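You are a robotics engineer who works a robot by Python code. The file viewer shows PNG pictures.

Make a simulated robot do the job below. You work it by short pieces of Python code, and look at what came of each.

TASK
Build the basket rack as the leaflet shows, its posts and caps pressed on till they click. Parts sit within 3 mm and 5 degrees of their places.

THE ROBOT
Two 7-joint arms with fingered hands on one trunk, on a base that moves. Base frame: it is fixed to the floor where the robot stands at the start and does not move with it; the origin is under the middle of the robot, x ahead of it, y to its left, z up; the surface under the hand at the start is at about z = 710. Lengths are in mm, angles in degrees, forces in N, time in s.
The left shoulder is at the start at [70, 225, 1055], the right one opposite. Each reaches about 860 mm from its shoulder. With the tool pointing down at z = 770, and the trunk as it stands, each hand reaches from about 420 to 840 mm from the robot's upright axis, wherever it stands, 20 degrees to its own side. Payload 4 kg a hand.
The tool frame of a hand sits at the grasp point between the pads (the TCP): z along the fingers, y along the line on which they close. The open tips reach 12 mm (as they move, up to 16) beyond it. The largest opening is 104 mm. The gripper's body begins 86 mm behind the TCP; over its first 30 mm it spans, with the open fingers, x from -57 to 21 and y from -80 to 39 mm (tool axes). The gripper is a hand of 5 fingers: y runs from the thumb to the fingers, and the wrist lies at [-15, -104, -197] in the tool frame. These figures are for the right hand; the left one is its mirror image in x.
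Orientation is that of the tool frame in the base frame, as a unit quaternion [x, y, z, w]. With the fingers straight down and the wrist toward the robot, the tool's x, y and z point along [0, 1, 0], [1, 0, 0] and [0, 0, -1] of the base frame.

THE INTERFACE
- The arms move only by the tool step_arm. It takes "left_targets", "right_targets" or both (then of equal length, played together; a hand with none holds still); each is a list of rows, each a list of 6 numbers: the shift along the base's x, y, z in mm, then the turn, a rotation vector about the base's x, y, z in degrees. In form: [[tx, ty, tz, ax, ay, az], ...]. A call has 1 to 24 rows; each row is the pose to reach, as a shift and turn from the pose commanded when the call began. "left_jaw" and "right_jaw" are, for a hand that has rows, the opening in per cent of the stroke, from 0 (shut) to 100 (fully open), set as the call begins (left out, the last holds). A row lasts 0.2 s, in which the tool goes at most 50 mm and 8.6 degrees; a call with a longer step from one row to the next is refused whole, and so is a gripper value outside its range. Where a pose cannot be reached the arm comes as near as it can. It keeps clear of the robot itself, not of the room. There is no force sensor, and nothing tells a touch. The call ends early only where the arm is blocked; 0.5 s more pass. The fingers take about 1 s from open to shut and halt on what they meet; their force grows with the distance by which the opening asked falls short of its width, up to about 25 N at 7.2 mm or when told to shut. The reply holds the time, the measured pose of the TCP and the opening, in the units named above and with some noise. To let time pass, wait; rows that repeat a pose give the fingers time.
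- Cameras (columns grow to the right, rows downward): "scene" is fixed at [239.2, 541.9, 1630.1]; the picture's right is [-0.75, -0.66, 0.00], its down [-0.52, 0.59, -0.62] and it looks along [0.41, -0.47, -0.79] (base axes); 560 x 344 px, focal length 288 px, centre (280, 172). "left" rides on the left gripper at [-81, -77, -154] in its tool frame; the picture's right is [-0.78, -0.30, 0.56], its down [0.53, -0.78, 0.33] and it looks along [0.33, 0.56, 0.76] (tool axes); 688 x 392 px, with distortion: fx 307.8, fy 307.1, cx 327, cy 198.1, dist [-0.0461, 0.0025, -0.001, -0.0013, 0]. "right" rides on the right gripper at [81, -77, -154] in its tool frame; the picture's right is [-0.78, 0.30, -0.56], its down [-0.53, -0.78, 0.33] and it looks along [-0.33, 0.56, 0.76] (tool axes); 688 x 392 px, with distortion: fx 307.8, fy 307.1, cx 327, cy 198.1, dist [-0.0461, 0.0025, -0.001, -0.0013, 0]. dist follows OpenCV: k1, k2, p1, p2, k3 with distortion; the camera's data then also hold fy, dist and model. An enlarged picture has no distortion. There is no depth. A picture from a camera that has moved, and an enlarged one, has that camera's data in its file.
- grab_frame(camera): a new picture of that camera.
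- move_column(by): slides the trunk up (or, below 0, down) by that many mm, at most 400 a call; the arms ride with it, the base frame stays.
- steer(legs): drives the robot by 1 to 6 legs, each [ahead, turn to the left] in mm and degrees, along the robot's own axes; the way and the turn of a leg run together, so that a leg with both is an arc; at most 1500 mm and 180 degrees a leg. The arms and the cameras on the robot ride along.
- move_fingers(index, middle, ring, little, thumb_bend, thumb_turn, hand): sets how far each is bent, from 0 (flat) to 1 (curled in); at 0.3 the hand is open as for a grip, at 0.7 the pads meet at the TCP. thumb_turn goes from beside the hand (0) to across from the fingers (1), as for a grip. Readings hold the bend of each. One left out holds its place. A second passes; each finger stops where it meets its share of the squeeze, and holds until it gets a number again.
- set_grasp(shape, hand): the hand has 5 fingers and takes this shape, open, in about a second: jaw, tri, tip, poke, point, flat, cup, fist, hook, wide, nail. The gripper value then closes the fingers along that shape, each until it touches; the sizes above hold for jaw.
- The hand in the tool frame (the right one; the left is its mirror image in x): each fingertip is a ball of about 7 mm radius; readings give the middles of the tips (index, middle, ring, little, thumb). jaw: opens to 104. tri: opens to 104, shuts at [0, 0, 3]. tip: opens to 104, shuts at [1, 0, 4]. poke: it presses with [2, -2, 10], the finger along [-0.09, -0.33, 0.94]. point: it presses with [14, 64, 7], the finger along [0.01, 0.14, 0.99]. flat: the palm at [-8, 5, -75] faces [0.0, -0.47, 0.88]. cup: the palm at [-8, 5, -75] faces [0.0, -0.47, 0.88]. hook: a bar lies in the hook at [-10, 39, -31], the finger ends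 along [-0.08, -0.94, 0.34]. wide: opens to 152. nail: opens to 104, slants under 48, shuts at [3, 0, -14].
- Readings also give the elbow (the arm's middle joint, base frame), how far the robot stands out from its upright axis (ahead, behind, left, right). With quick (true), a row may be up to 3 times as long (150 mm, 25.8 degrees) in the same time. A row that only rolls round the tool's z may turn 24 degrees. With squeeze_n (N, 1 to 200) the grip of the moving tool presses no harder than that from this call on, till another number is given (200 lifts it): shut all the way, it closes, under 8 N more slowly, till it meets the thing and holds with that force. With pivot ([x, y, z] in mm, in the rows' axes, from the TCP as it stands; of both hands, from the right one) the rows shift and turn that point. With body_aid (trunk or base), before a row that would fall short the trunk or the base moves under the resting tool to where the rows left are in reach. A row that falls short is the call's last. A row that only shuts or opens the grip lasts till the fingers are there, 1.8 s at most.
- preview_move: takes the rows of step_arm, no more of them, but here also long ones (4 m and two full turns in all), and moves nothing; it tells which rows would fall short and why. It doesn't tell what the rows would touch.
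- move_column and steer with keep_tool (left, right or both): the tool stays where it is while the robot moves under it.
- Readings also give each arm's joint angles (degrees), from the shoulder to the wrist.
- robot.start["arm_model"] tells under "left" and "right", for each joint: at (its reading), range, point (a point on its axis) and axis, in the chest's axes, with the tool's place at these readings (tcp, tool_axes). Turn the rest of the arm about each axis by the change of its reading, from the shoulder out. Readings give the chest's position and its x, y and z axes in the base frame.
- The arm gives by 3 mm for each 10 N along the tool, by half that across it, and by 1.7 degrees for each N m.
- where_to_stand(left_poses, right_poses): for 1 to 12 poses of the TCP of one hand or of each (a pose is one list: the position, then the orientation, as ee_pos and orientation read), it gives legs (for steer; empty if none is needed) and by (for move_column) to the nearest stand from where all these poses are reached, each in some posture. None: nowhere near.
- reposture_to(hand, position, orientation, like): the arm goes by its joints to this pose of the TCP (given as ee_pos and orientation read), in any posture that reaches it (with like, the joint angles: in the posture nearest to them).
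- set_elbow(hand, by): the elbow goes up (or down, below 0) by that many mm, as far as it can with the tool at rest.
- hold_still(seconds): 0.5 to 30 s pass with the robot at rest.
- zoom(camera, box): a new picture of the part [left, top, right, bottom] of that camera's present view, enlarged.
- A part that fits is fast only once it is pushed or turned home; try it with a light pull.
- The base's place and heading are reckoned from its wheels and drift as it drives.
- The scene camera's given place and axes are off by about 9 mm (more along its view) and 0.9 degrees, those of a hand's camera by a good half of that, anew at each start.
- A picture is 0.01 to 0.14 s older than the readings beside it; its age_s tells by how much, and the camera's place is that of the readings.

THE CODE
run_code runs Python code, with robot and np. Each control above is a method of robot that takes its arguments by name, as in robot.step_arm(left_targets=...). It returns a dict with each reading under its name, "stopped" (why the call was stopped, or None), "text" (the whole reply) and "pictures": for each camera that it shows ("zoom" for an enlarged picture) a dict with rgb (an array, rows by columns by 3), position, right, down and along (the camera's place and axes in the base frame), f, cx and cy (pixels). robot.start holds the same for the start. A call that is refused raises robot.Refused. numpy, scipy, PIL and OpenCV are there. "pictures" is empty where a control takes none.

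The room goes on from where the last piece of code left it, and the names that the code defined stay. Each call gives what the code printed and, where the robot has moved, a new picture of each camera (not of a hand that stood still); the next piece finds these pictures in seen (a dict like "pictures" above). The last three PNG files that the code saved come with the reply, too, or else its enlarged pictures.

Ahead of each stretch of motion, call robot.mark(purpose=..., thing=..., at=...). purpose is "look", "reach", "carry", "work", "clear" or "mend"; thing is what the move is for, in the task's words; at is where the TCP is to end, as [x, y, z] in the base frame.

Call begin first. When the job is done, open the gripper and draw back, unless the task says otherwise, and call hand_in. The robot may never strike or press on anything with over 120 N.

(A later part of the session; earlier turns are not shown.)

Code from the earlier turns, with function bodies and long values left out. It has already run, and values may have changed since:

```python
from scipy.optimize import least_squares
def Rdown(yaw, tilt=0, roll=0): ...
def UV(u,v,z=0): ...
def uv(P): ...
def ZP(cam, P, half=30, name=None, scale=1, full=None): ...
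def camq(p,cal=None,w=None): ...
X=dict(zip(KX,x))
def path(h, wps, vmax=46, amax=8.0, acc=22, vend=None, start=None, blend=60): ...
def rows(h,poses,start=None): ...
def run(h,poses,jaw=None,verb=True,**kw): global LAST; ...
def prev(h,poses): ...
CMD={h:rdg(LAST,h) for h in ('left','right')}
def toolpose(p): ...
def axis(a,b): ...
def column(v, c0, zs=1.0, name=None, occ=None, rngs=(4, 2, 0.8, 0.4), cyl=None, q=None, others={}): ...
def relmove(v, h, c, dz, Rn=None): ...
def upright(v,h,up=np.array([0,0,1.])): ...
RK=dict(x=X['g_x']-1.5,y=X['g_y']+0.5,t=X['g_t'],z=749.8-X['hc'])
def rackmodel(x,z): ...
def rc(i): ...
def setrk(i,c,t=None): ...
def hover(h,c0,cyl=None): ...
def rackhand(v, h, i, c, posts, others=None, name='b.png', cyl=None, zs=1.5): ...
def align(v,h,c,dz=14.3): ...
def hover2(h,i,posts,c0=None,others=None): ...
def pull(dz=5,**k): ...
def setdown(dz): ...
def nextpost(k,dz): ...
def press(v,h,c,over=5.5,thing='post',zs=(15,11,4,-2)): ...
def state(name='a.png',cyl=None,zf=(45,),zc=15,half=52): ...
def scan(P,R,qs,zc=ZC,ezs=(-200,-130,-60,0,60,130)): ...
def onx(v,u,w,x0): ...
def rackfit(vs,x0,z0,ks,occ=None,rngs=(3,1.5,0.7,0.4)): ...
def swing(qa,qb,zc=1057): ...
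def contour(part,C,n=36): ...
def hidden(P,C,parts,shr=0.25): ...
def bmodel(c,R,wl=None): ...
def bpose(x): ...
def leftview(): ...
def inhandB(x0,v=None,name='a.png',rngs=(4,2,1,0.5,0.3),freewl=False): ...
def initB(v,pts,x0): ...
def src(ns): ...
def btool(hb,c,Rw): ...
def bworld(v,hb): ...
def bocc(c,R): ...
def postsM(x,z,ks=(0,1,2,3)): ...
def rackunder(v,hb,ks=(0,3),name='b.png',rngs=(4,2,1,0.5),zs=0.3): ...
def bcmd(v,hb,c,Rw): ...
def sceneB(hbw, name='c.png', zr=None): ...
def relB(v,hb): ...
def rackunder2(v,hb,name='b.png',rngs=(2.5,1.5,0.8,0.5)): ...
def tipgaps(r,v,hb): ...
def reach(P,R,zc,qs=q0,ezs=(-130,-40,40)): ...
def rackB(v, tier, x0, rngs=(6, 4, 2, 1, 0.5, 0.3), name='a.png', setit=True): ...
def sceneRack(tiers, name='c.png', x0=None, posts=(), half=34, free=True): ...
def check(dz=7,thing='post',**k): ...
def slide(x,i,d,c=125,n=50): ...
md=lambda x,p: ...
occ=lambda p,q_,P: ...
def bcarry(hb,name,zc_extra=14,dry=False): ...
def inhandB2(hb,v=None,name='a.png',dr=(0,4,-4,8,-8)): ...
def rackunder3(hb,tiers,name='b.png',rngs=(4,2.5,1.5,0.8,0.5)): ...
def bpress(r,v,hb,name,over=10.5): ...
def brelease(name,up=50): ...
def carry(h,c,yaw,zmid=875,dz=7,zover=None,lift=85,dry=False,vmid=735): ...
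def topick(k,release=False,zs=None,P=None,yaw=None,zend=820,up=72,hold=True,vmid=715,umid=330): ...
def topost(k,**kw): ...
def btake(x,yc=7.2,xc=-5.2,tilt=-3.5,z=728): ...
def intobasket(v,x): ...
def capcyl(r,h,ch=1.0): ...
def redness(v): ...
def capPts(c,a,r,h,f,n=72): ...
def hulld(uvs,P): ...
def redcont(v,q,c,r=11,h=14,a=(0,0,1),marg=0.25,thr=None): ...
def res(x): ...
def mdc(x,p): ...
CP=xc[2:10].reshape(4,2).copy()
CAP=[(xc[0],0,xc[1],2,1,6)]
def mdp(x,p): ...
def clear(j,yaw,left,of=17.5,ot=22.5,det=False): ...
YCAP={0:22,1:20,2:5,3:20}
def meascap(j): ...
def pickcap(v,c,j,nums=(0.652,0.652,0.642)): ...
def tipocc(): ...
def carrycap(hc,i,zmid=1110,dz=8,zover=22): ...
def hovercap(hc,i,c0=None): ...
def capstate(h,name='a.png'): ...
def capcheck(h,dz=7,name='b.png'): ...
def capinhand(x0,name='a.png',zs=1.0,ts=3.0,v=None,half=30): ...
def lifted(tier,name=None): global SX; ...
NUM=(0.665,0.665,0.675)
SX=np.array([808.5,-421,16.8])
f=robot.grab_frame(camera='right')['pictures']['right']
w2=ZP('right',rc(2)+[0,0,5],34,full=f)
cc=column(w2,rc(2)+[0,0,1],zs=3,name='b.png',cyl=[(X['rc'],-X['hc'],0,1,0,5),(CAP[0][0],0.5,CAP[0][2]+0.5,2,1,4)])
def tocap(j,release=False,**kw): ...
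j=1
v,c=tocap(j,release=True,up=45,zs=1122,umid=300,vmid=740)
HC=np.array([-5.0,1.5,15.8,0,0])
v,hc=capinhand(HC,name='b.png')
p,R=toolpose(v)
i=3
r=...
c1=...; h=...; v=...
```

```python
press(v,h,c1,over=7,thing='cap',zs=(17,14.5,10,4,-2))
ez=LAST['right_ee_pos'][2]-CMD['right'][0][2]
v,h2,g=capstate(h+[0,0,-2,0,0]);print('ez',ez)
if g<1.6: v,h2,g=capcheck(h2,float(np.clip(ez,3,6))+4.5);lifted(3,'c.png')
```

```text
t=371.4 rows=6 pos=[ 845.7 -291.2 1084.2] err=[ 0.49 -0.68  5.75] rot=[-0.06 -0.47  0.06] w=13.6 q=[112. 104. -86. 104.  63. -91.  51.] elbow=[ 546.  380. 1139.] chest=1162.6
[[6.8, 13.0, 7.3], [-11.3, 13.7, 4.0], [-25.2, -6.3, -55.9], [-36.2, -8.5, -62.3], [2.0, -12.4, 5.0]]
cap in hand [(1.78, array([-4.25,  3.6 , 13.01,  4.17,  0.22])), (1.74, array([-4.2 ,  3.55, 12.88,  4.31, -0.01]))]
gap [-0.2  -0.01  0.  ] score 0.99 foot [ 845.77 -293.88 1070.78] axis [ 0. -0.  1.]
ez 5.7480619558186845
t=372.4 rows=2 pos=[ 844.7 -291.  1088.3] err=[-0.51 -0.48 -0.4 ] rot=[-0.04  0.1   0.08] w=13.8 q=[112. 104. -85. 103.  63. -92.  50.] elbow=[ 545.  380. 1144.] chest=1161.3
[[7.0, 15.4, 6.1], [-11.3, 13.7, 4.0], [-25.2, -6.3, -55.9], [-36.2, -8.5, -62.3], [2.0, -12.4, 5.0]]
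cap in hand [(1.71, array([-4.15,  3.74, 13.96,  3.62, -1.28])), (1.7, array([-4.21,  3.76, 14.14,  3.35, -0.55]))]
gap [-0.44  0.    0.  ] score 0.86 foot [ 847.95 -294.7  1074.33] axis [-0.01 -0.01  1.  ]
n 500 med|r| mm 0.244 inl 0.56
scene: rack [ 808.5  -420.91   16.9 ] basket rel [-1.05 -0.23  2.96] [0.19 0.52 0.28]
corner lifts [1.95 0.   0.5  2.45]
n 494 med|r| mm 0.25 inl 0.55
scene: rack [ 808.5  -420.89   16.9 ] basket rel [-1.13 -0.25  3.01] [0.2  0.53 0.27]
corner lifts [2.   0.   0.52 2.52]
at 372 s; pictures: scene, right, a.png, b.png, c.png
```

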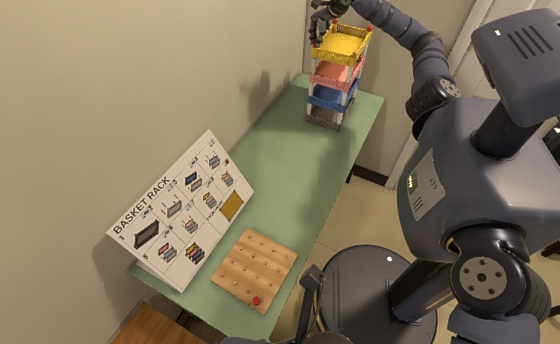

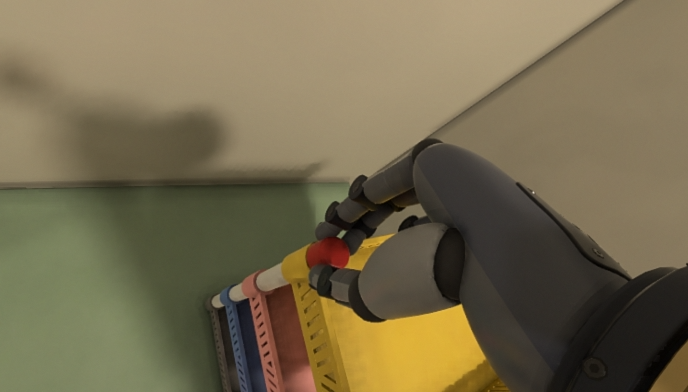

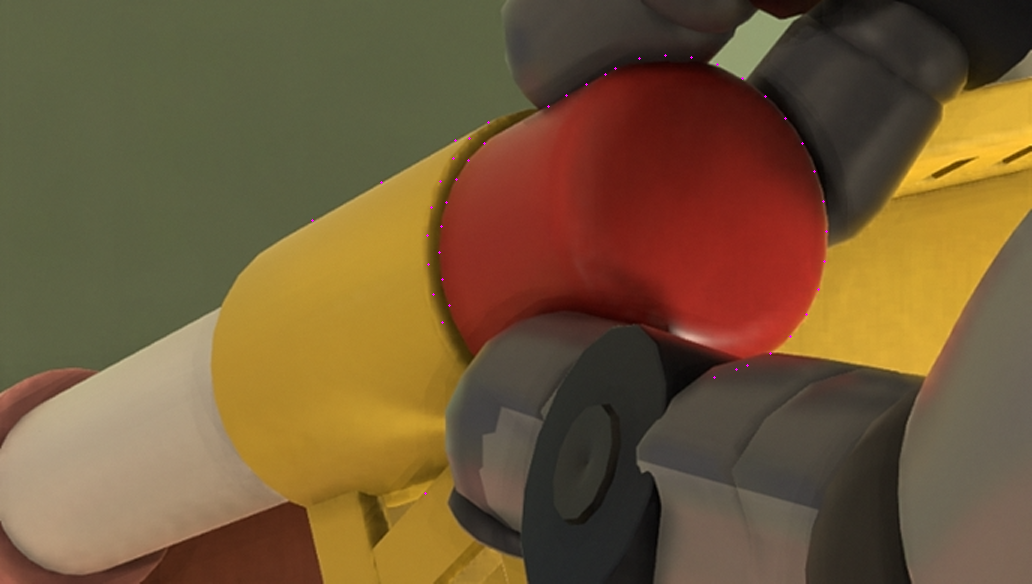

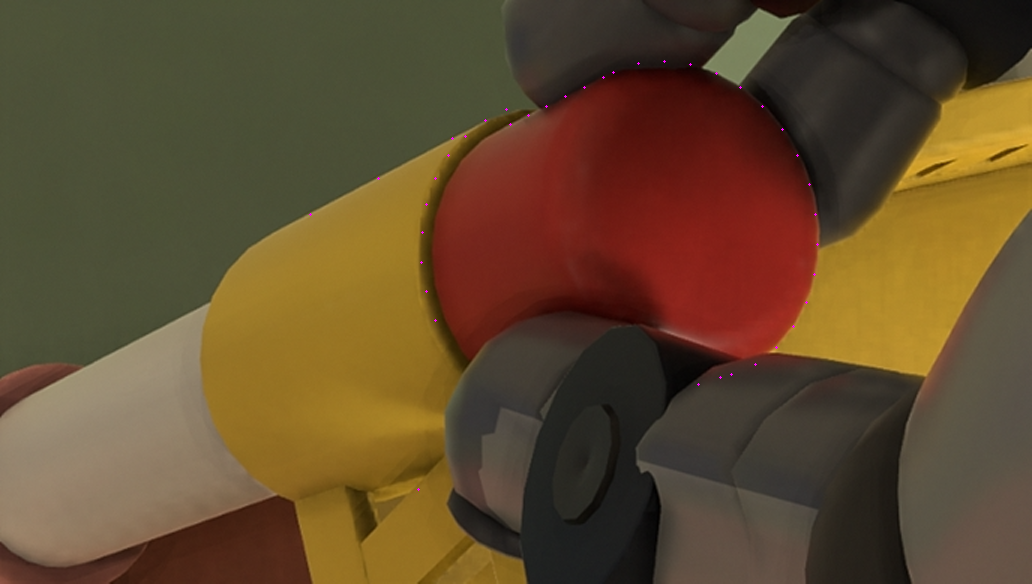

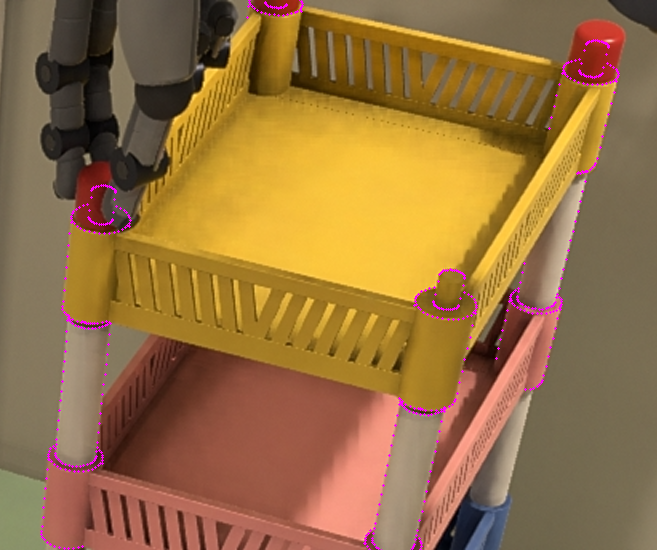

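```python
setdown(4.5)
def capway(yaw,tilt=0,roll=0,up=45):
    p0,R0=CMD['right'];Rn=Rdown(yaw,tilt,roll);P=np.r_[CP[0],0];o=Rn@np.r_[HC[:2],0]
    wps=[(p0+[0,0,up],R0,22),(UV(260,750,1105),None,170),(P+[8,-35,787]-o,None,40),(P+[0,0,757]-o,Rn)]
    return path('right',wps,vmax=49.5,acc=25,vend=25)
for a in ((22,0,0),(26,0,0),(22,-4,0),(22,0,4),(22,0,-4),(18,-5,0)):
    ps=capway(*a);rr=rows('right',ps[1::2]+[ps[-1],(ps[-1][0]+[0,0,-23],ps[-1][1])])
    print(a,len(ps),clear(0,a[0],[],det=True),robot.preview_move(right_targets=rr)['text'].split('\n')[0][:170])
```

```text
t=372.8 rows=1 pos=[ 846.5 -291.4 1086.4] err=[ 1.29 -0.88  2.2 ] rot=[-0.07 -0.06  0.07] w=13.8 q=[112. 104. -85. 103.  63. -91.  51.] elbow=[ 548.  379. 1137.] chest=1161.3
(22, 0, 0) 21 [20.8  9.3  1.9] right hand would fall short: row 12 (row 12: the arm would meet the robot's body; short by 10.0 mm and 0.0 degrees; the last pose is in reach with the trunk moved by -50.
(26, 0, 0) 21 [20.9  9.4  0.9] every row is in reach
(22, -4, 0) 21 [20.8  9.3  1.9] every row is in reach
(22, 0, 4) 21 [20.8  9.3  1.9] every row is in reach
(22, 0, -4) 21 [20.8  9.3  1.9] right hand would fall short: row 11, 12 (row 11: the arm would meet the robot's body; short by 12.0 mm and 1.0 degrees; the last pose is in reach with the trunk moved by 
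(18, -5, 0) 21 [19.5  9.5  2.9] right hand would fall short: row 12 (row 12: the arm would meet the robot's body; short by 12.0 mm and 0.0 degrees; the last pose is in reach with the trunk moved by -50.
at 373 s; pictures: scene, right
```

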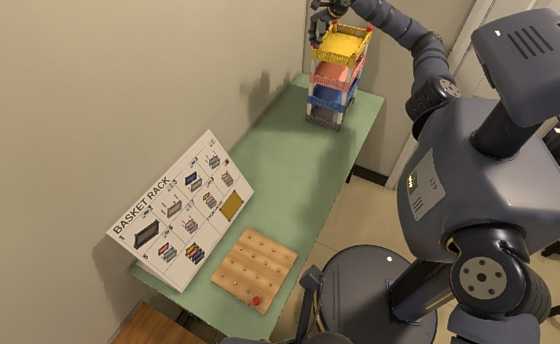

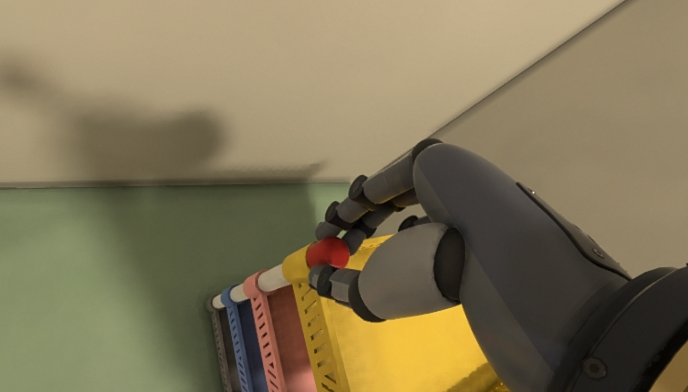

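```python
p0,R0=CMD['right'];robot.mark(purpose='clear',thing='cap',at=(p0+[0,0,40]).round().tolist())
r=run('right',[(p0,R0)]*2,jaw=34);print(r['right_fingertips'])
j=0;ps=capway(24,0,4);print([uv(p_).round().tolist() for p_,R_ in ps])
robot.mark(purpose='reach',thing='cap',at=[*CP[j].round(),735])
r=run('right',ps,jaw=28);print(r['right_fingertips'],r['stopped'])
v,c=meascap(j);print(c)
x0=lifted(3,'c.png')
```

```text
t=374.4 rows=2 pos=[ 846.3 -291.8 1086. ] err=[ 1.09 -1.28  1.8 ] rot=[-0.04  0.1   0.08] w=35.6 q=[112. 104. -85. 103.  63. -91.  51.] elbow=[ 548.  379. 1137.] chest=1161.3
[[8.8, 24.9, 4.0], [-9.1, 24.9, 3.6], [-25.2, -6.3, -55.9], [-36.2, -8.5, -62.3], [-1.0, -25.1, 3.1]]
[[494.0, 745.0, 1109.0], [457.0, 746.0, 1125.0], [409.0, 747.0, 1120.0], [361.0, 747.0, 1115.0], [313.0, 745.0, 1106.0], [267.0, 738.0, 1092.0], [223.0, 728.0, 1075.0], [181.0, 716.0, 1055.0], [140.0, 702.0, 1034.0], [100.0, 686.0, 1010.0], [61.0, 670.0, 987.0], [21.0, 654.0, 964.0], [-18.0, 639.0, 940.0], [-58.0, 623.0, 917.0], [-97.0, 607.0, 894.0], [-137.0, 591.0, 870.0], [-176.0, 575.0, 847.0], [-216.0, 560.0, 824.0], [-255.0, 544.0, 800.0], [-294.0, 536.0, 773.0], [-313.0, 536.0, 757.0]]
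t=379.1 rows=21 pos=[439.1 437.  757.7] err=[-0.74 -1.04  0.35] rot=[-0.34 -0.09 -0.07] w=28.3 q=[ 62. -14. -98.  69.  27. -86. 106.] elbow=[  25.  522. 1013.] chest=1163.9
[[8.2, 22.1, 3.9], [-8.4, 21.8, 3.9], [-25.2, -6.3, -55.9], [-37.0, -7.5, -62.7], [-0.4, -23.0, 2.6]] None
n 63 med|r| mm 0.099 inl 0.71
shift [0.17 2.25 0.91] cap moved [ 0.01 -0.02]
[443.08 431.82 718.69]
n 452 med|r| mm 0.209 inl 0.67
scene: rack [ 808.41 -420.83   16.89] basket rel [-1.27 -0.12  1.49] [ 0.04 -0.16  0.17]
corner lifts [0.   0.61 0.71 0.1 ]
at 379 s; pictures: scene, right, a.png, c.png
```

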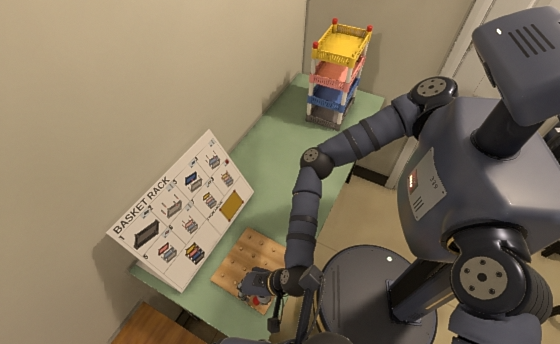

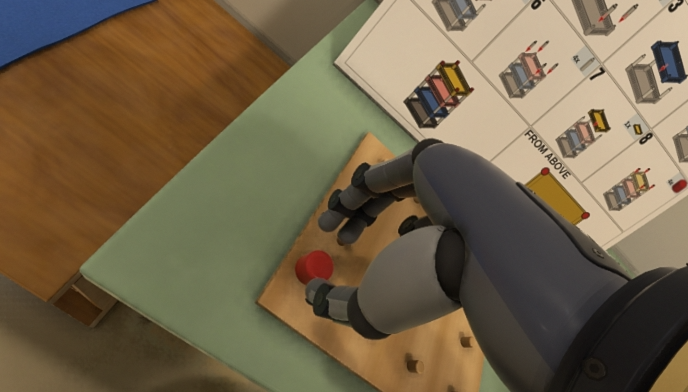

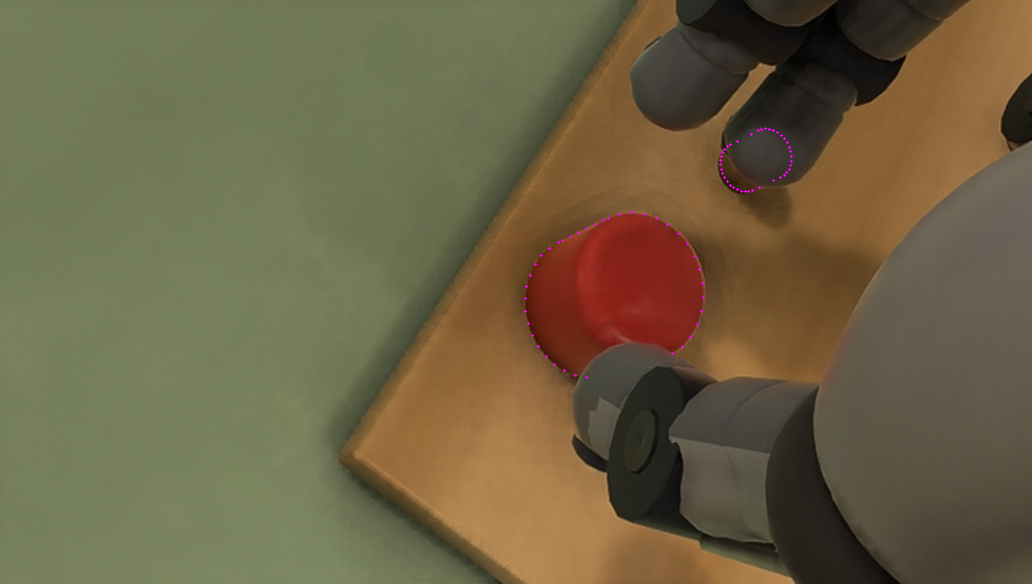

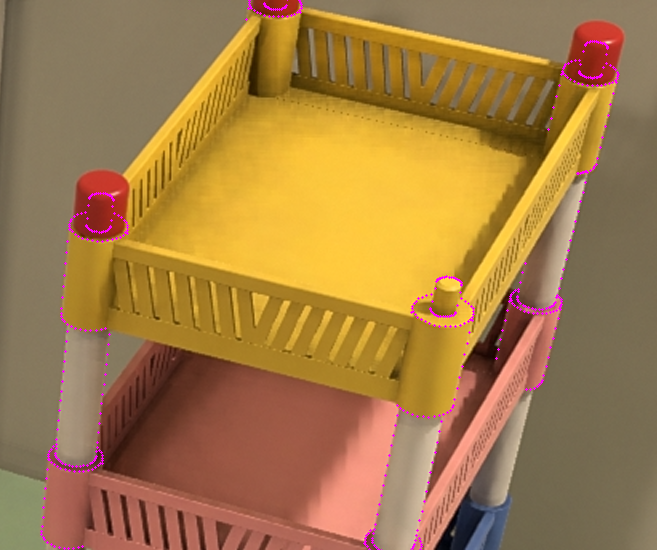

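```python
C_=camq(v)['position'];c=c+(C_-c)*(720.0-c[2])/(C_[2]-c[2]);print(c)
p,R=toolpose(v);up=R.T@[0,0,1.]
tl=least_squares(lambda t:-axis(-t[0],-t[1])-up,[0.,0.]).x
HC=np.r_[np.array([-5.3,1.5,3.2])-up*12.4,tl];print(HC)
pn,Rn=relmove(v,HC,c,0,upright(v,HC));prev('right',[(pn,Rn)])
pickcap(v,c,j,NUM)
v,hc=capinhand(HC,name='b.png');p,R=toolpose(v);print(p+R@hc[:3],c)
```

```text
[442.4  432.09 720.  ]
[-6.1   1.5  15.57  3.69  0.02]
every row is in reach
right fingertips at the last pose, as now bent (base frame): [[457.0, 453.0, 732.0], [464.0, 437.0, 730.0], [446.0, 407.0, 789.0], [450.0, 395.0, 794.0], [419.0, 427.0, 732.0]]
t=380.2 rows=3 pos=[441.  436.1 736.4] err=[ 0.45 -0.34  1.14] rot=[-0.14 -0.22 -0.08] w=28.3 q=[ 56. -14. -95.  67.  21. -85. 104.] elbow=[ 29. 511. 989.] chest=1164.5
{'time_s': 381.3, 'right_fingertips': [[6.6, 12.2, 3.6], [-11.1, 11.4, 3.3], [-25.2, -6.3, -55.9], [-37.0, -7.5, -62.7], [1.3, -16.8, 4.0]], 'right_bend': [0.65, 0.66, 0.95, 0.96, 0.67, 1.0], 'right_gripper_width': 14.5}
cap in hand [(1.82, array([-5.48,  0.65, 14.29,  3.57, -1.47])), (1.81, array([-5.5 ,  0.66, 14.33,  3.54, -1.41]))]
[442.44 432.23 721.07] [442.4  432.09 720.  ]
at 381 s; pictures: scene, right, b.png
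```

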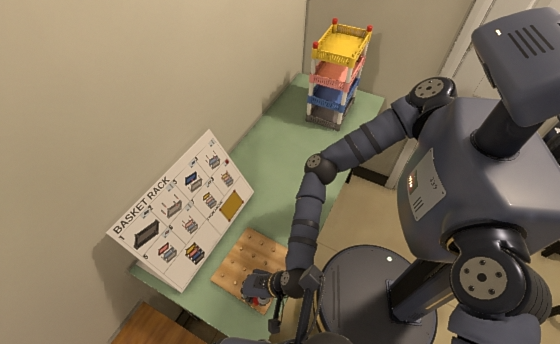

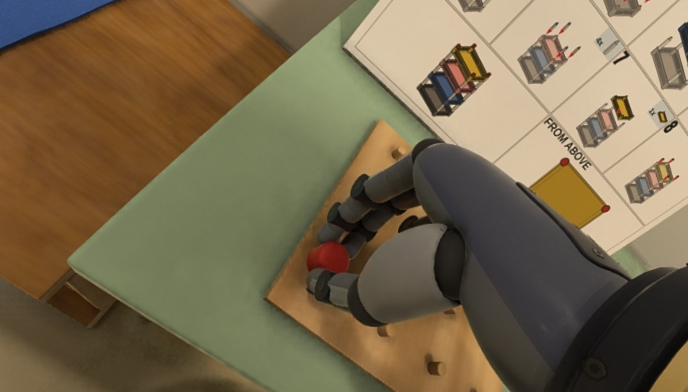

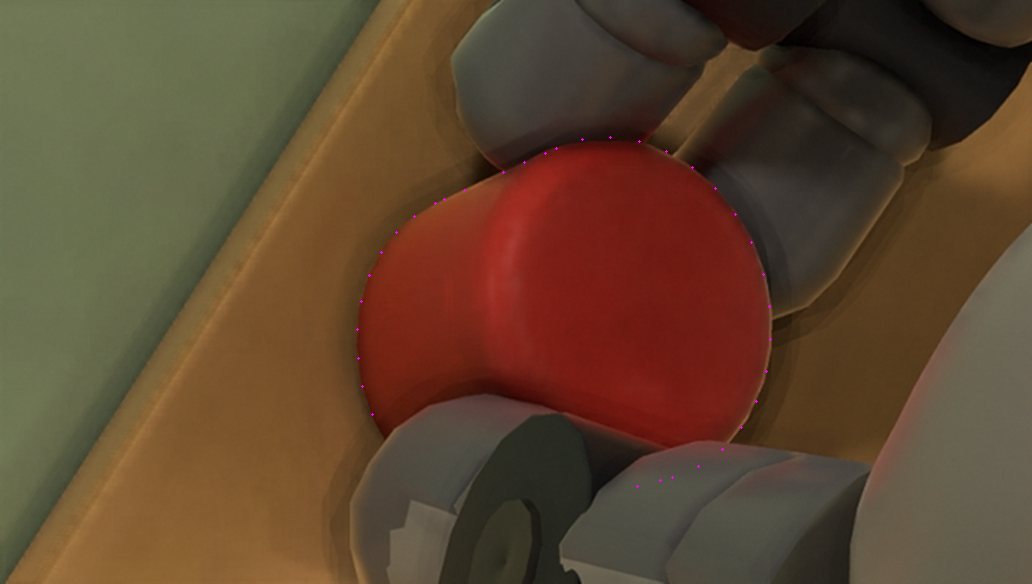

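```python
RK.update(x=SX[0]+0.5,y=SX[1]+1.5,t=SX[2],z=1030.8)
i=0;r=carrycap(hc,i)
if r: v,h,c1=hovercap(hc,i)
```

```text
22 [[-311.0, 536.0, 757.0], [-292.0, 544.0, 792.0], [-253.0, 560.0, 817.0], [-214.0, 575.0, 842.0], [-175.0, 591.0, 866.0], [-136.0, 607.0, 891.0], [-97.0, 622.0, 916.0], [-58.0, 638.0, 941.0], [-19.0, 654.0, 965.0], [21.0, 669.0, 990.0], [60.0, 685.0, 1015.0], [100.0, 698.0, 1039.0], [143.0, 707.0, 1061.0], [187.0, 711.0, 1081.0], [233.0, 709.0, 1097.0], [279.0, 699.0, 1110.0], [324.0, 682.0, 1117.0], [367.0, 659.0, 1120.0], [410.0, 635.0, 1123.0], [453.0, 613.0, 1125.0], [487.0, 603.0, 1114.0], [500.0, 602.0, 1105.0]]
every row is in reach
right fingertips at the last pose, as now bent (base frame): [[723.0, -332.0, 1076.0], [715.0, -347.0, 1075.0], [692.0, -356.0, 1135.0], [686.0, -367.0, 1140.0], [695.0, -325.0, 
t=386.2 rows=22 pos=[ 708.8 -333.6 1104.9] err=[ 0.05 -1.17 -0.33] rot=[-0.07  0.   -0.  ] w=14.0 q=[ 96. 125. -64. 124.  75. -96.  55.] elbow=[ 550.  251. 1155.] chest=1165.9
[[6.6, 12.2, 3.6], [-11.1, 11.4, 3.3], [-25.2, -6.3, -55.9], [-37.0, -7.5, -62.7], [0.4, -16.2, 4.2]]
cap in hand [(1.7, array([-5.1 ,  1.78, 14.15,  2.17, -1.96])), (1.69, array([-5.1 ,  1.77, 14.21,  1.9 , -1.71]))]
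column [(0.64, array([ 707.58, -338.36, 1070.22])), (0.64, array([ 707.58, -338.37, 1070.2 ]))]
foot-col [ 1.39  0.01 20.26] axis [-0.02 -0.02  1.  ] col-expected [ 0.52 -1.67 -0.1 ]
at 386 s; pictures: scene, right, a.png
```

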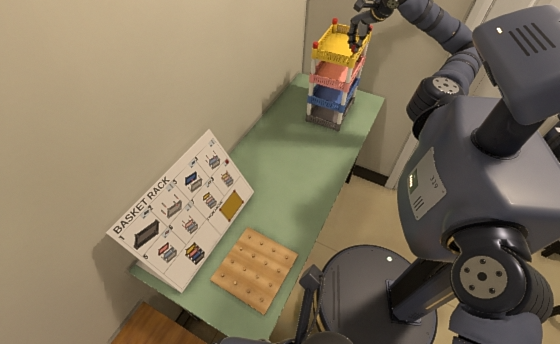

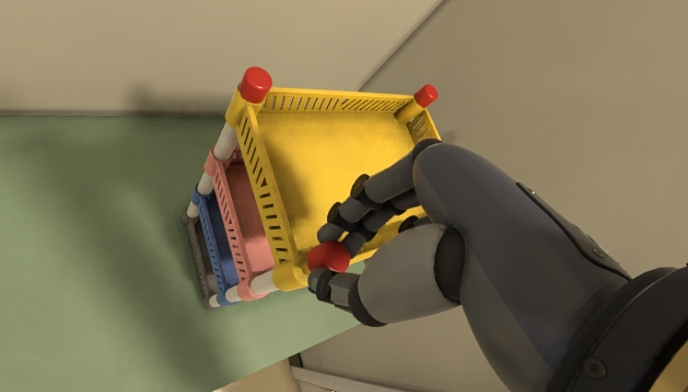

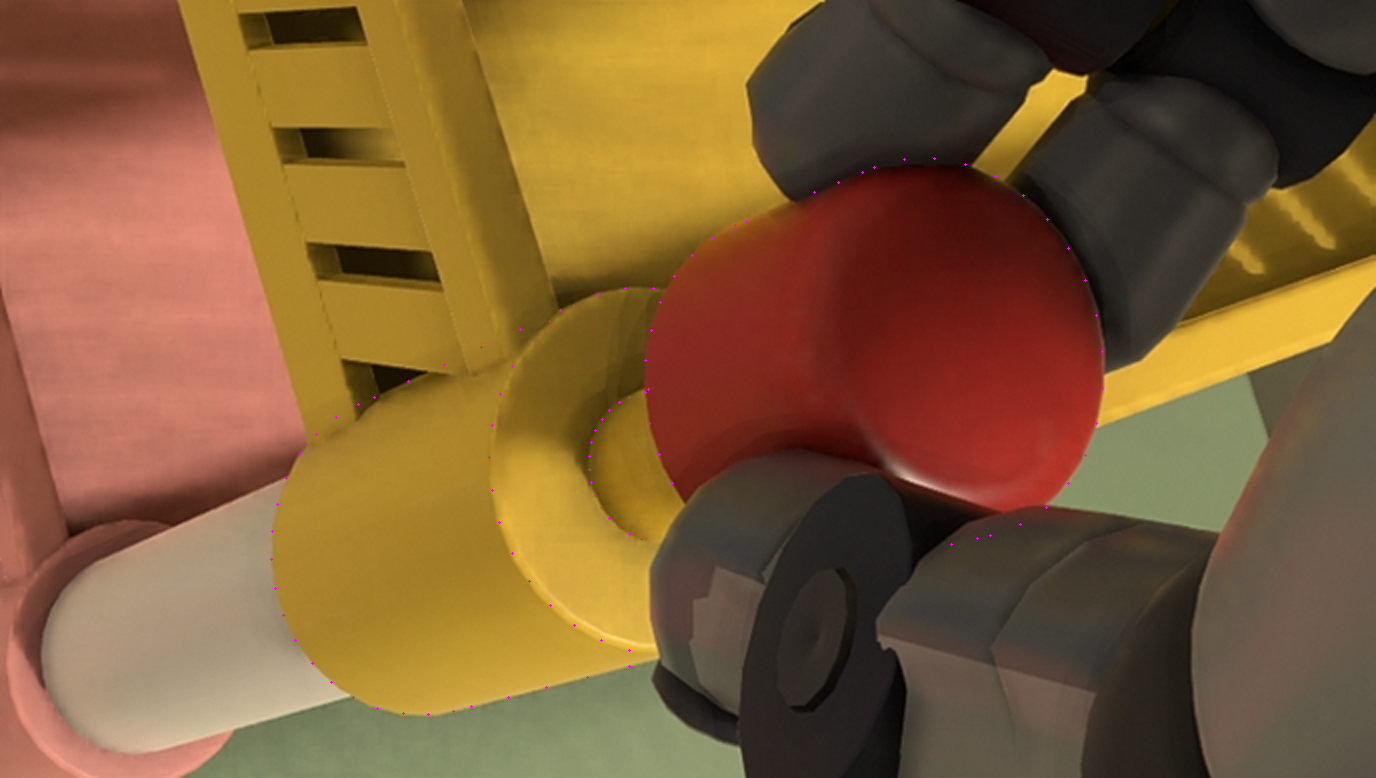

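```python
press(v,h,c1,over=7,thing='cap',zs=(17,14.5,10,4,-2))
ez=LAST['right_ee_pos'][2]-CMD['right'][0][2];print('ez',ez,LAST['right_ee_pos'],CMD['right'][0])
v,h2,g=capstate(h+[0,0,-2,0,0])
```

```text
t=387.8 rows=6 pos=[ 708.2 -332.2 1083.3] err=[0.59 0.01 5.42] rot=[-0.24 -0.57 -0.14] w=13.7 q=[ 96. 127. -68. 126.  73. -93.  56.] elbow=[ 546.  241. 1153.] chest=1166.2
[[6.6, 12.2, 3.6], [-11.1, 11.4, 3.3], [-25.2, -6.3, -55.9], [-37.0, -7.5, -62.7], [0.4, -14.6, 4.5]]
ez 5.416805270091118 [708.2, -332.2, 1083.3] [ 707.61 -332.21 1077.88]
cap in hand [(1.74, array([-4.76,  1.5 , 11.63,  2.98, -2.48])), (1.7, array([-4.81,  1.55, 11.77,  2.82, -2.28]))]
gap [-0.07 -0.03 -0.03] score 0.86 foot [ 707.07 -337.91 1070.78] axis [-0.01  0.02  1.  ]
at 388 s; pictures: scene, right, a.png
```

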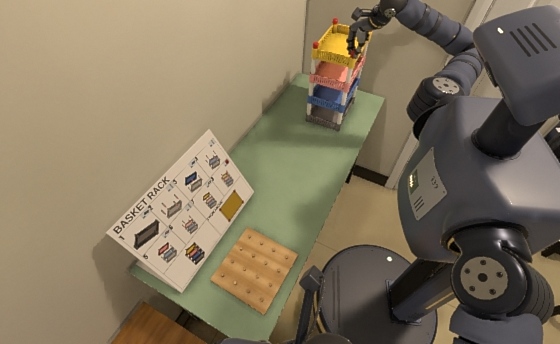

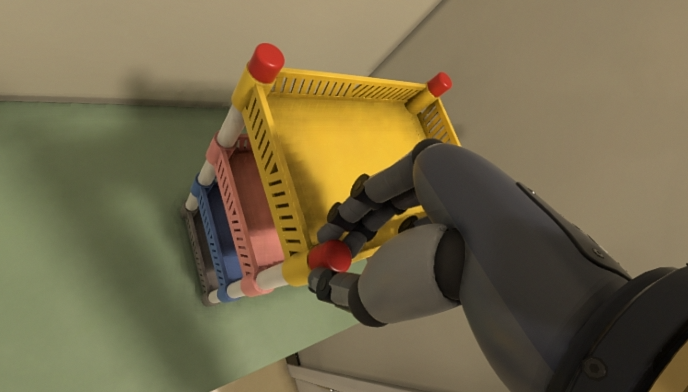

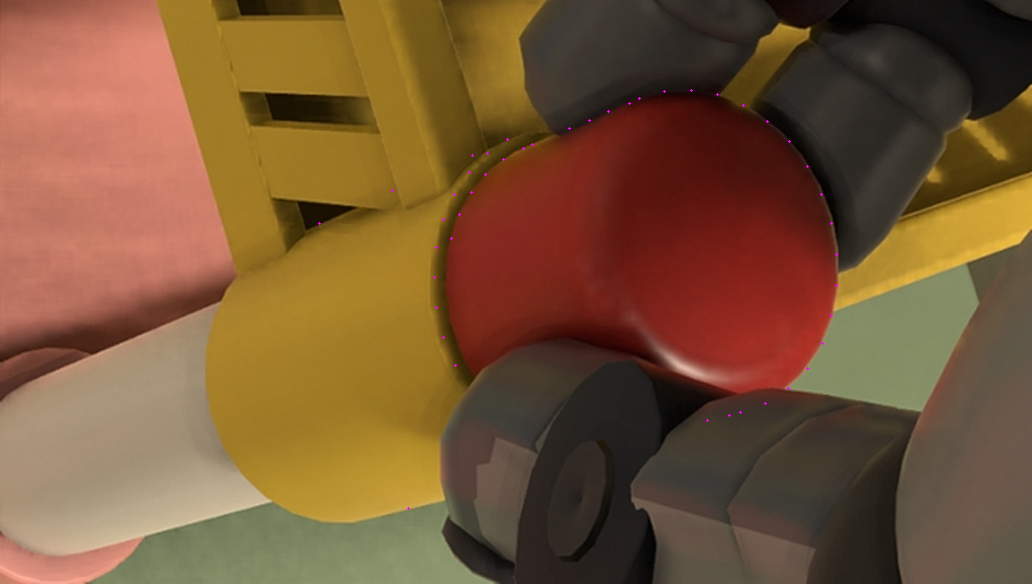

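```python
v,h2,g=capcheck(h2,float(np.clip(ez,3,6))+4.5)
lifted(3,'c.png')
```

```text
t=388.7 rows=2 pos=[ 706.6 -332.8 1087.8] err=[-1.01 -0.59  0.  ] rot=[-0.24 -0.16 -0.13] w=14.3 q=[ 95. 127. -67. 125.  74. -94.  56.] elbow=[ 547.  246. 1158.] chest=1166.1
[[6.4, 14.1, 3.8], [-10.7, 14.9, 4.7], [-25.2, -6.3, -55.9], [-37.0, -7.5, -62.7], [-1.2, -15.7, 4.3]]
cap in hand [(1.87, array([-6.1 ,  1.93, 12.25,  2.19, -1.77])), (1.87, array([-6.1 ,  1.93, 12.26,  2.19, -1.8 ]))]
gap [-0.14 -0.03 -0.03] score 0.8 foot [ 705.24 -338.09 1074.71] axis [0. 0. 1.]
n 476 med|r| mm 0.26 inl 0.55
scene: rack [ 807.6  -420.62   17.31] basket rel [-3.12 -0.97  4.44] [-0.24  0.81  0.2 ]
corner lifts [3.69 0.62 0.   3.07]
n 476 med|r| mm 0.279 inl 0.52
scene: rack [ 807.65 -420.66   17.3 ] basket rel [-4.76 -1.46  5.24] [-0.2   0.81  0.35]
corner lifts [3.61 0.53 0.   3.08]
at 389 s; pictures: scene, right, b.png, c.png
```

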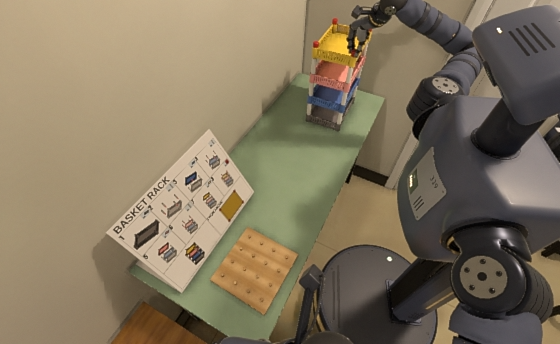

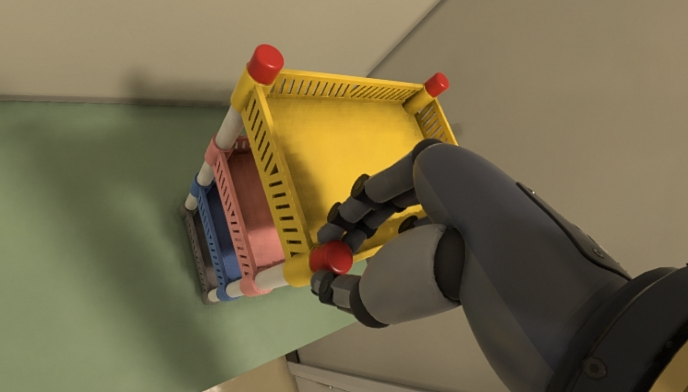

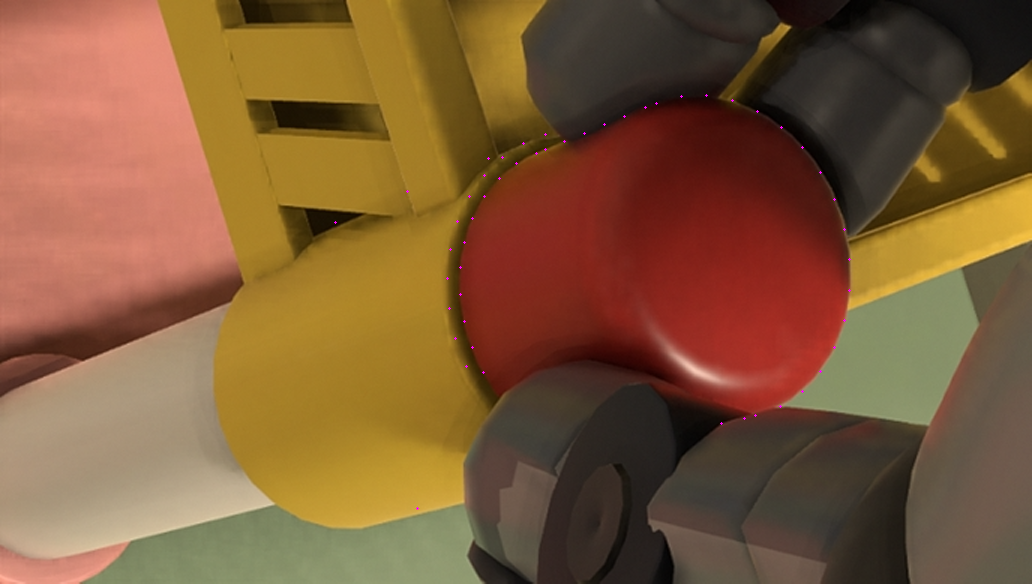

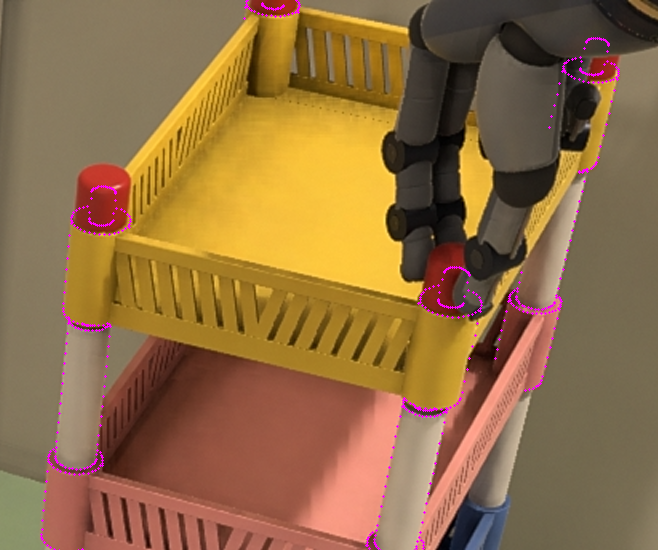

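```python
robot.mark(purpose='work',thing='cap',at=(CMD['right'][0]+[0,0,-5.5]).round().tolist())
setdown(5.5)
lifted(3,'c.png');lifted(2);lifted(1)
print(uv(CMD['right'][0]) if callable(uv) else uv, CMD['right'][1].round(2))
```

```text
t=389.3 rows=1 pos=[ 707.1 -332.2 1083.5] err=[-0.51  0.01  1.2 ] rot=[-0.23 -0.16  0.02] w=13.5 q=[ 95. 127. -68. 126.  73. -93.  56.] elbow=[ 544.  243. 1159.] chest=1166.2
n 417 med|r| mm 0.236 inl 0.56
scene: rack [ 807.63 -420.42   17.32] basket rel [-3.01 -0.25  2.86] [ 0.05 -0.06  0.16]
corner lifts [0.   0.23 0.35 0.12]
n 435 med|r| mm 0.211 inl 0.63
scene: rack [ 807.59 -419.52   17.3 ] basket rel [-0.34 -0.47  0.29] [0.21 0.16 0.11]
corner lifts [0.62 0.   0.54 1.16]
n 430 med|r| mm 0.232 inl 0.58
scene: rack [ 807.64 -418.68   17.27] basket rel [ 0.18 -0.35  0.02] [0.24 0.14 0.15]
corner lifts [0.52 0.   0.62 1.14]
[ 499.84  601.02 1082.3 ] [[ 0.42  0.91 -0.01]
 [ 0.91 -0.42  0.05]
 [ 0.04 -0.03 -1.  ]]
at 389 s; pictures: scene, right, c.png
```

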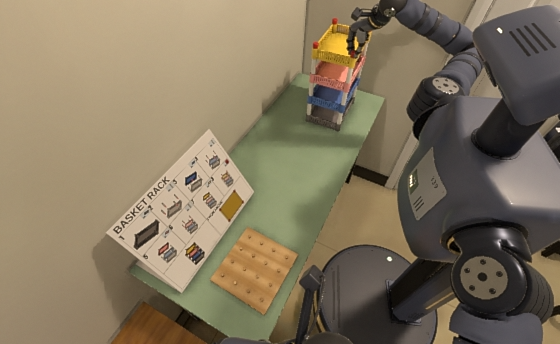

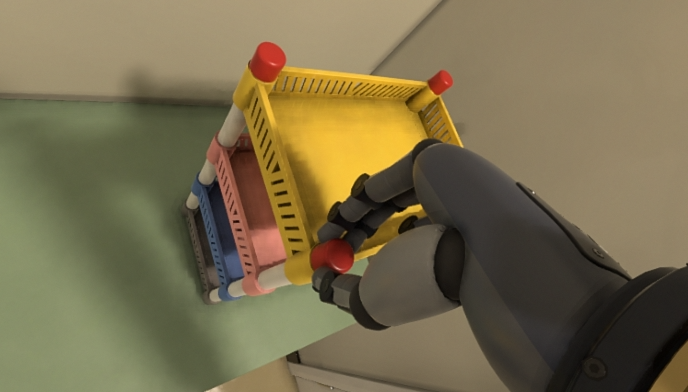

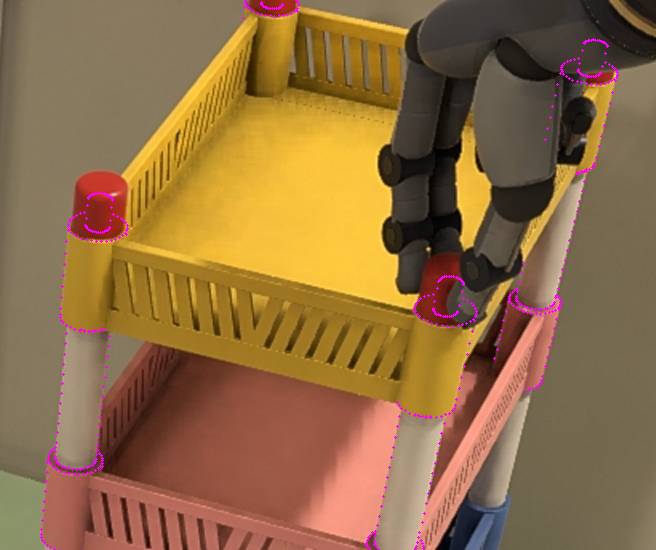

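```python
p0,R0=CMD['right']
print(UV(340,700,1140),UV(300,730,1120))
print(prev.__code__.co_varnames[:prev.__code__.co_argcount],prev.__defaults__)
P=path('right',[(p0+[0,0,58],R0),(UV(350,690,1145),R0)],blend=20)
for p,R in P: print(p.round(1))
print(prev('right',P))
```

```text
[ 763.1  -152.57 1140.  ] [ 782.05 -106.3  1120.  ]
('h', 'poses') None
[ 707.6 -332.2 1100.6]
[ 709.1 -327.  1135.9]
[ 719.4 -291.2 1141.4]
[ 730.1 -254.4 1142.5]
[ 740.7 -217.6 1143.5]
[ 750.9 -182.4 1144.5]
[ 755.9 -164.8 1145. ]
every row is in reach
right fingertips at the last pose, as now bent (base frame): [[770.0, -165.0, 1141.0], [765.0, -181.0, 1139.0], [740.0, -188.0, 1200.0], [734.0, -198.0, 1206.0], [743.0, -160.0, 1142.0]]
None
at 389 s; pictures: scene
```

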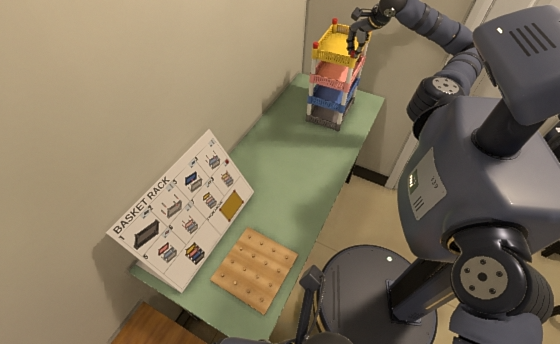

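```python
p0,R0=CMD['right']
pe=UV(350,690,1145)
robot.mark(purpose='clear',thing='cap',at=[float(a) for a in pe.round()])
r=run('right',[(p0,R0)]*2,jaw=34);print(r['right_fingertips'])
r=run('right',[(p0+[0,0,z],R0) for z in (10,32,56)]);print(r['right_fingertips'])
P=path('right',[(pe,R0)])
r=run('right',P,jaw=100);print(r['right_fingertips'])
lifted(3,'c.png');lifted(2);lifted(1)
```

```text
t=390.9 rows=2 pos=[ 707.3 -332.5 1083.5] err=[-0.31 -0.29  1.2 ] rot=[-0.2  -0.    0.03] w=33.9 q=[ 95. 127. -68. 125.  73. -93.  56.] elbow=[ 549.  243. 1155.] chest=1166.2
[[8.9, 25.0, 4.4], [-9.0, 26.3, 4.4], [-25.2, -6.3, -55.9], [-37.0, -7.5, -62.7], [0.1, -25.9, 2.5]]
t=392.1 rows=3 pos=[ 708.2 -331.9 1137.1] err=[ 0.59  0.31 -1.2 ] rot=[-0.2  -0.    0.03] w=33.9 q=[  89.  123.  -54.  120.   79. -100.   54.] elbow=[ 548.  264. 1177.] chest=1163.1
[[8.9, 25.0, 4.4], [-9.0, 26.3, 4.4], [-25.2, -6.3, -55.9], [-37.0, -7.5, -62.7], [0.1, -25.9, 2.5]]
t=393.7 rows=5 pos=[ 754.2 -165.8 1146.1] err=[-1.74 -1.03  1.1 ] rot=[-0.14 -0.1  -0.13] w=98.5 q=[  30.   95.    4.  121.   74. -114.   81.] elbow=[ 527.  434. 1197.] chest=1163.7
[[9.9, 57.2, 3.3], [-9.2, 58.7, 4.4], [-25.2, -6.3, -55.9], [-37.0, -7.5, -62.7], [-0.2, -59.1, 1.8]]
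n 435 med|r| mm 0.249 inl 0.55
scene: rack [ 807.51 -420.32   17.31] basket rel [-2.23  0.03  2.24] [ 0.07 -0.01  0.14]
corner lifts [0.   0.02 0.21 0.18]
n 435 med|r| mm 0.198 inl 0.62
scene: rack [ 807.56 -419.51   17.29] basket rel [-0.88 -0.67  0.71] [0.05 0.22 0.14]
corner lifts [0.84 0.   0.12 0.96]
n 453 med|r| mm 0.256 inl 0.57
scene: rack [ 807.63 -418.68   17.27] basket rel [ 0.65 -0.32 -0.38] [0.02 0.22 0.09]
corner lifts [0.85 0.   0.06 0.91]
at 394 s; pictures: scene, right, c.png
```

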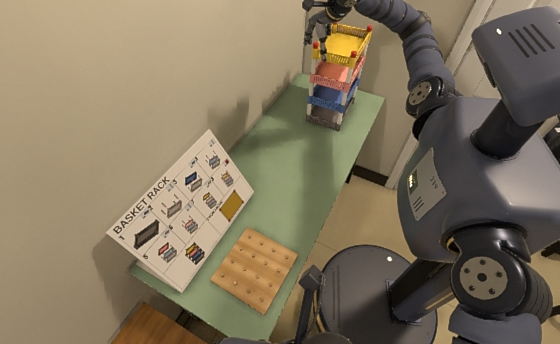

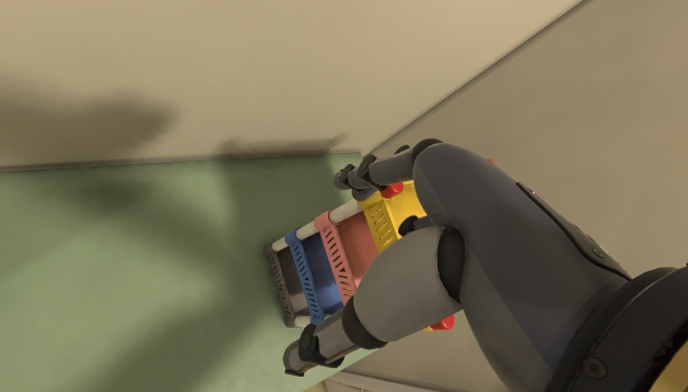

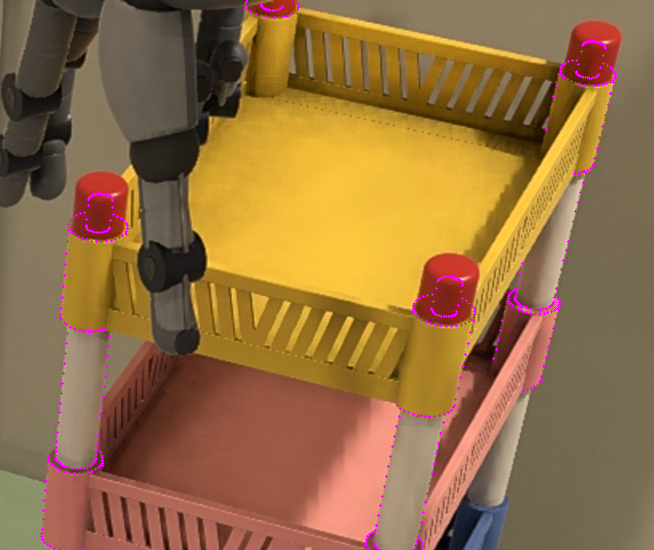

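```python
from PIL import Image
a=robot.zoom(camera='scene',box=[275,10,405,140])['pictures']['zoom']['rgb']
b=robot.zoom(camera='scene',box=[100,125,260,295])['pictures']['zoom']['rgb']
c=robot.zoom(camera='right',box=[240,160,470,345])['pictures']['zoom']['rgb']
for n,im in (('a.png',a),('b.png',b),('c.png',c)):
    I=Image.fromarray(im);I.resize((I.width*3//2,I.height*3//2),Image.LANCZOS).save(n)
print(RK,SX)
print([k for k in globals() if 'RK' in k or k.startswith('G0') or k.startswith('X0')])
```

```text
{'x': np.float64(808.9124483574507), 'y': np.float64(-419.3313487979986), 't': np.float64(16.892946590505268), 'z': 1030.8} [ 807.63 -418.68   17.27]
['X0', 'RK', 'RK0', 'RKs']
at 394 s; pictures: a.png, b.png, c.png
```

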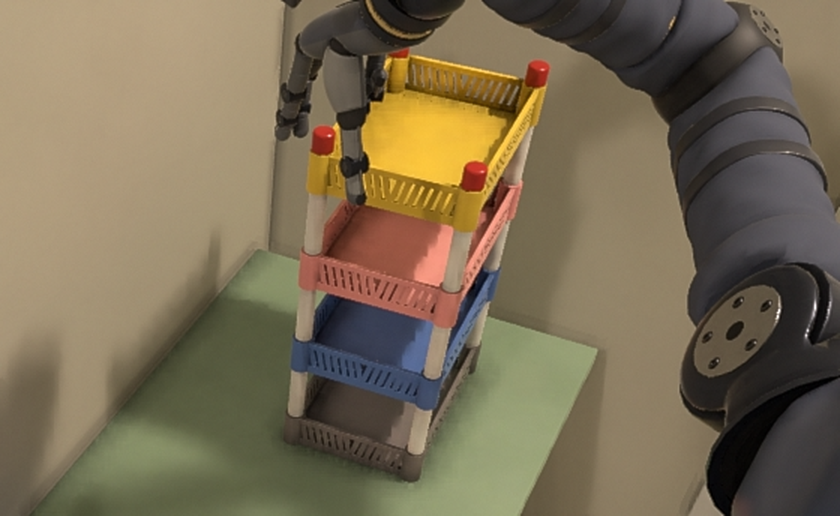

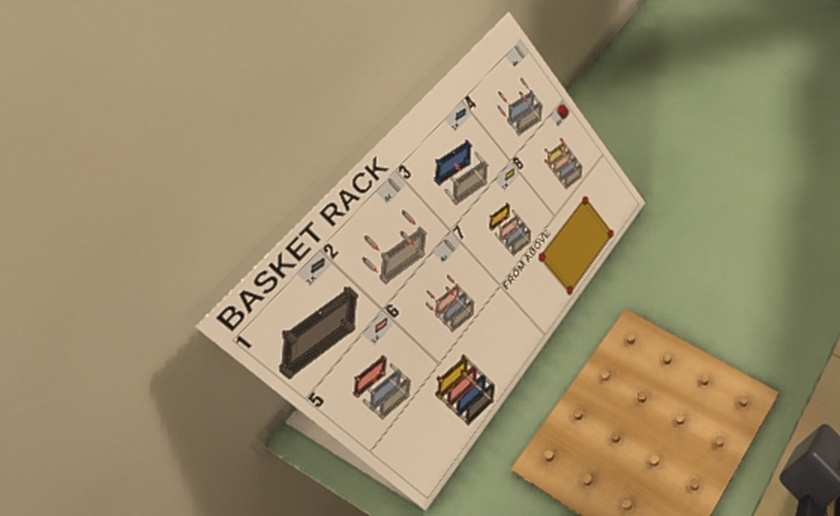

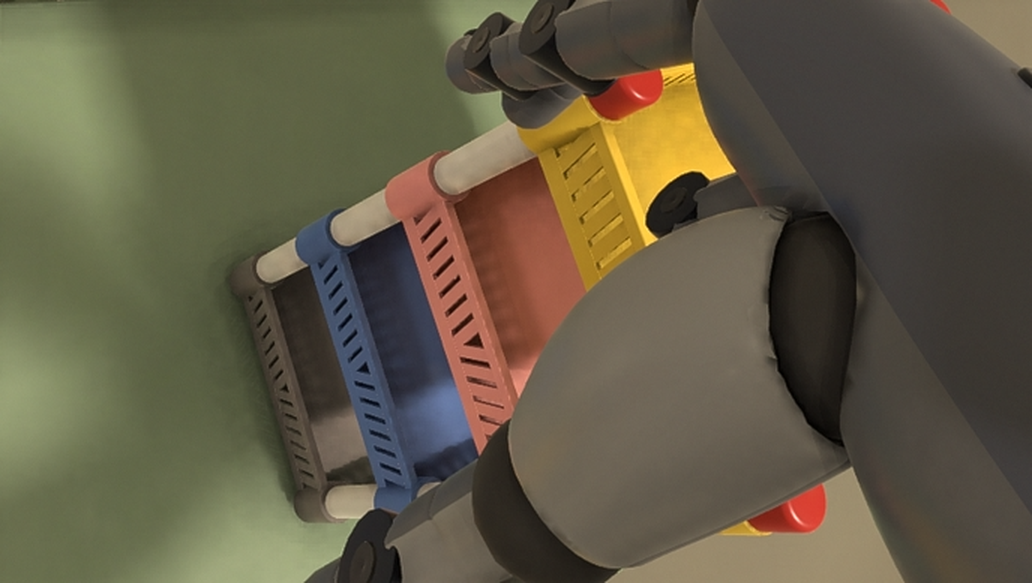

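Request:
hand_in()

```text
Handed in.
```

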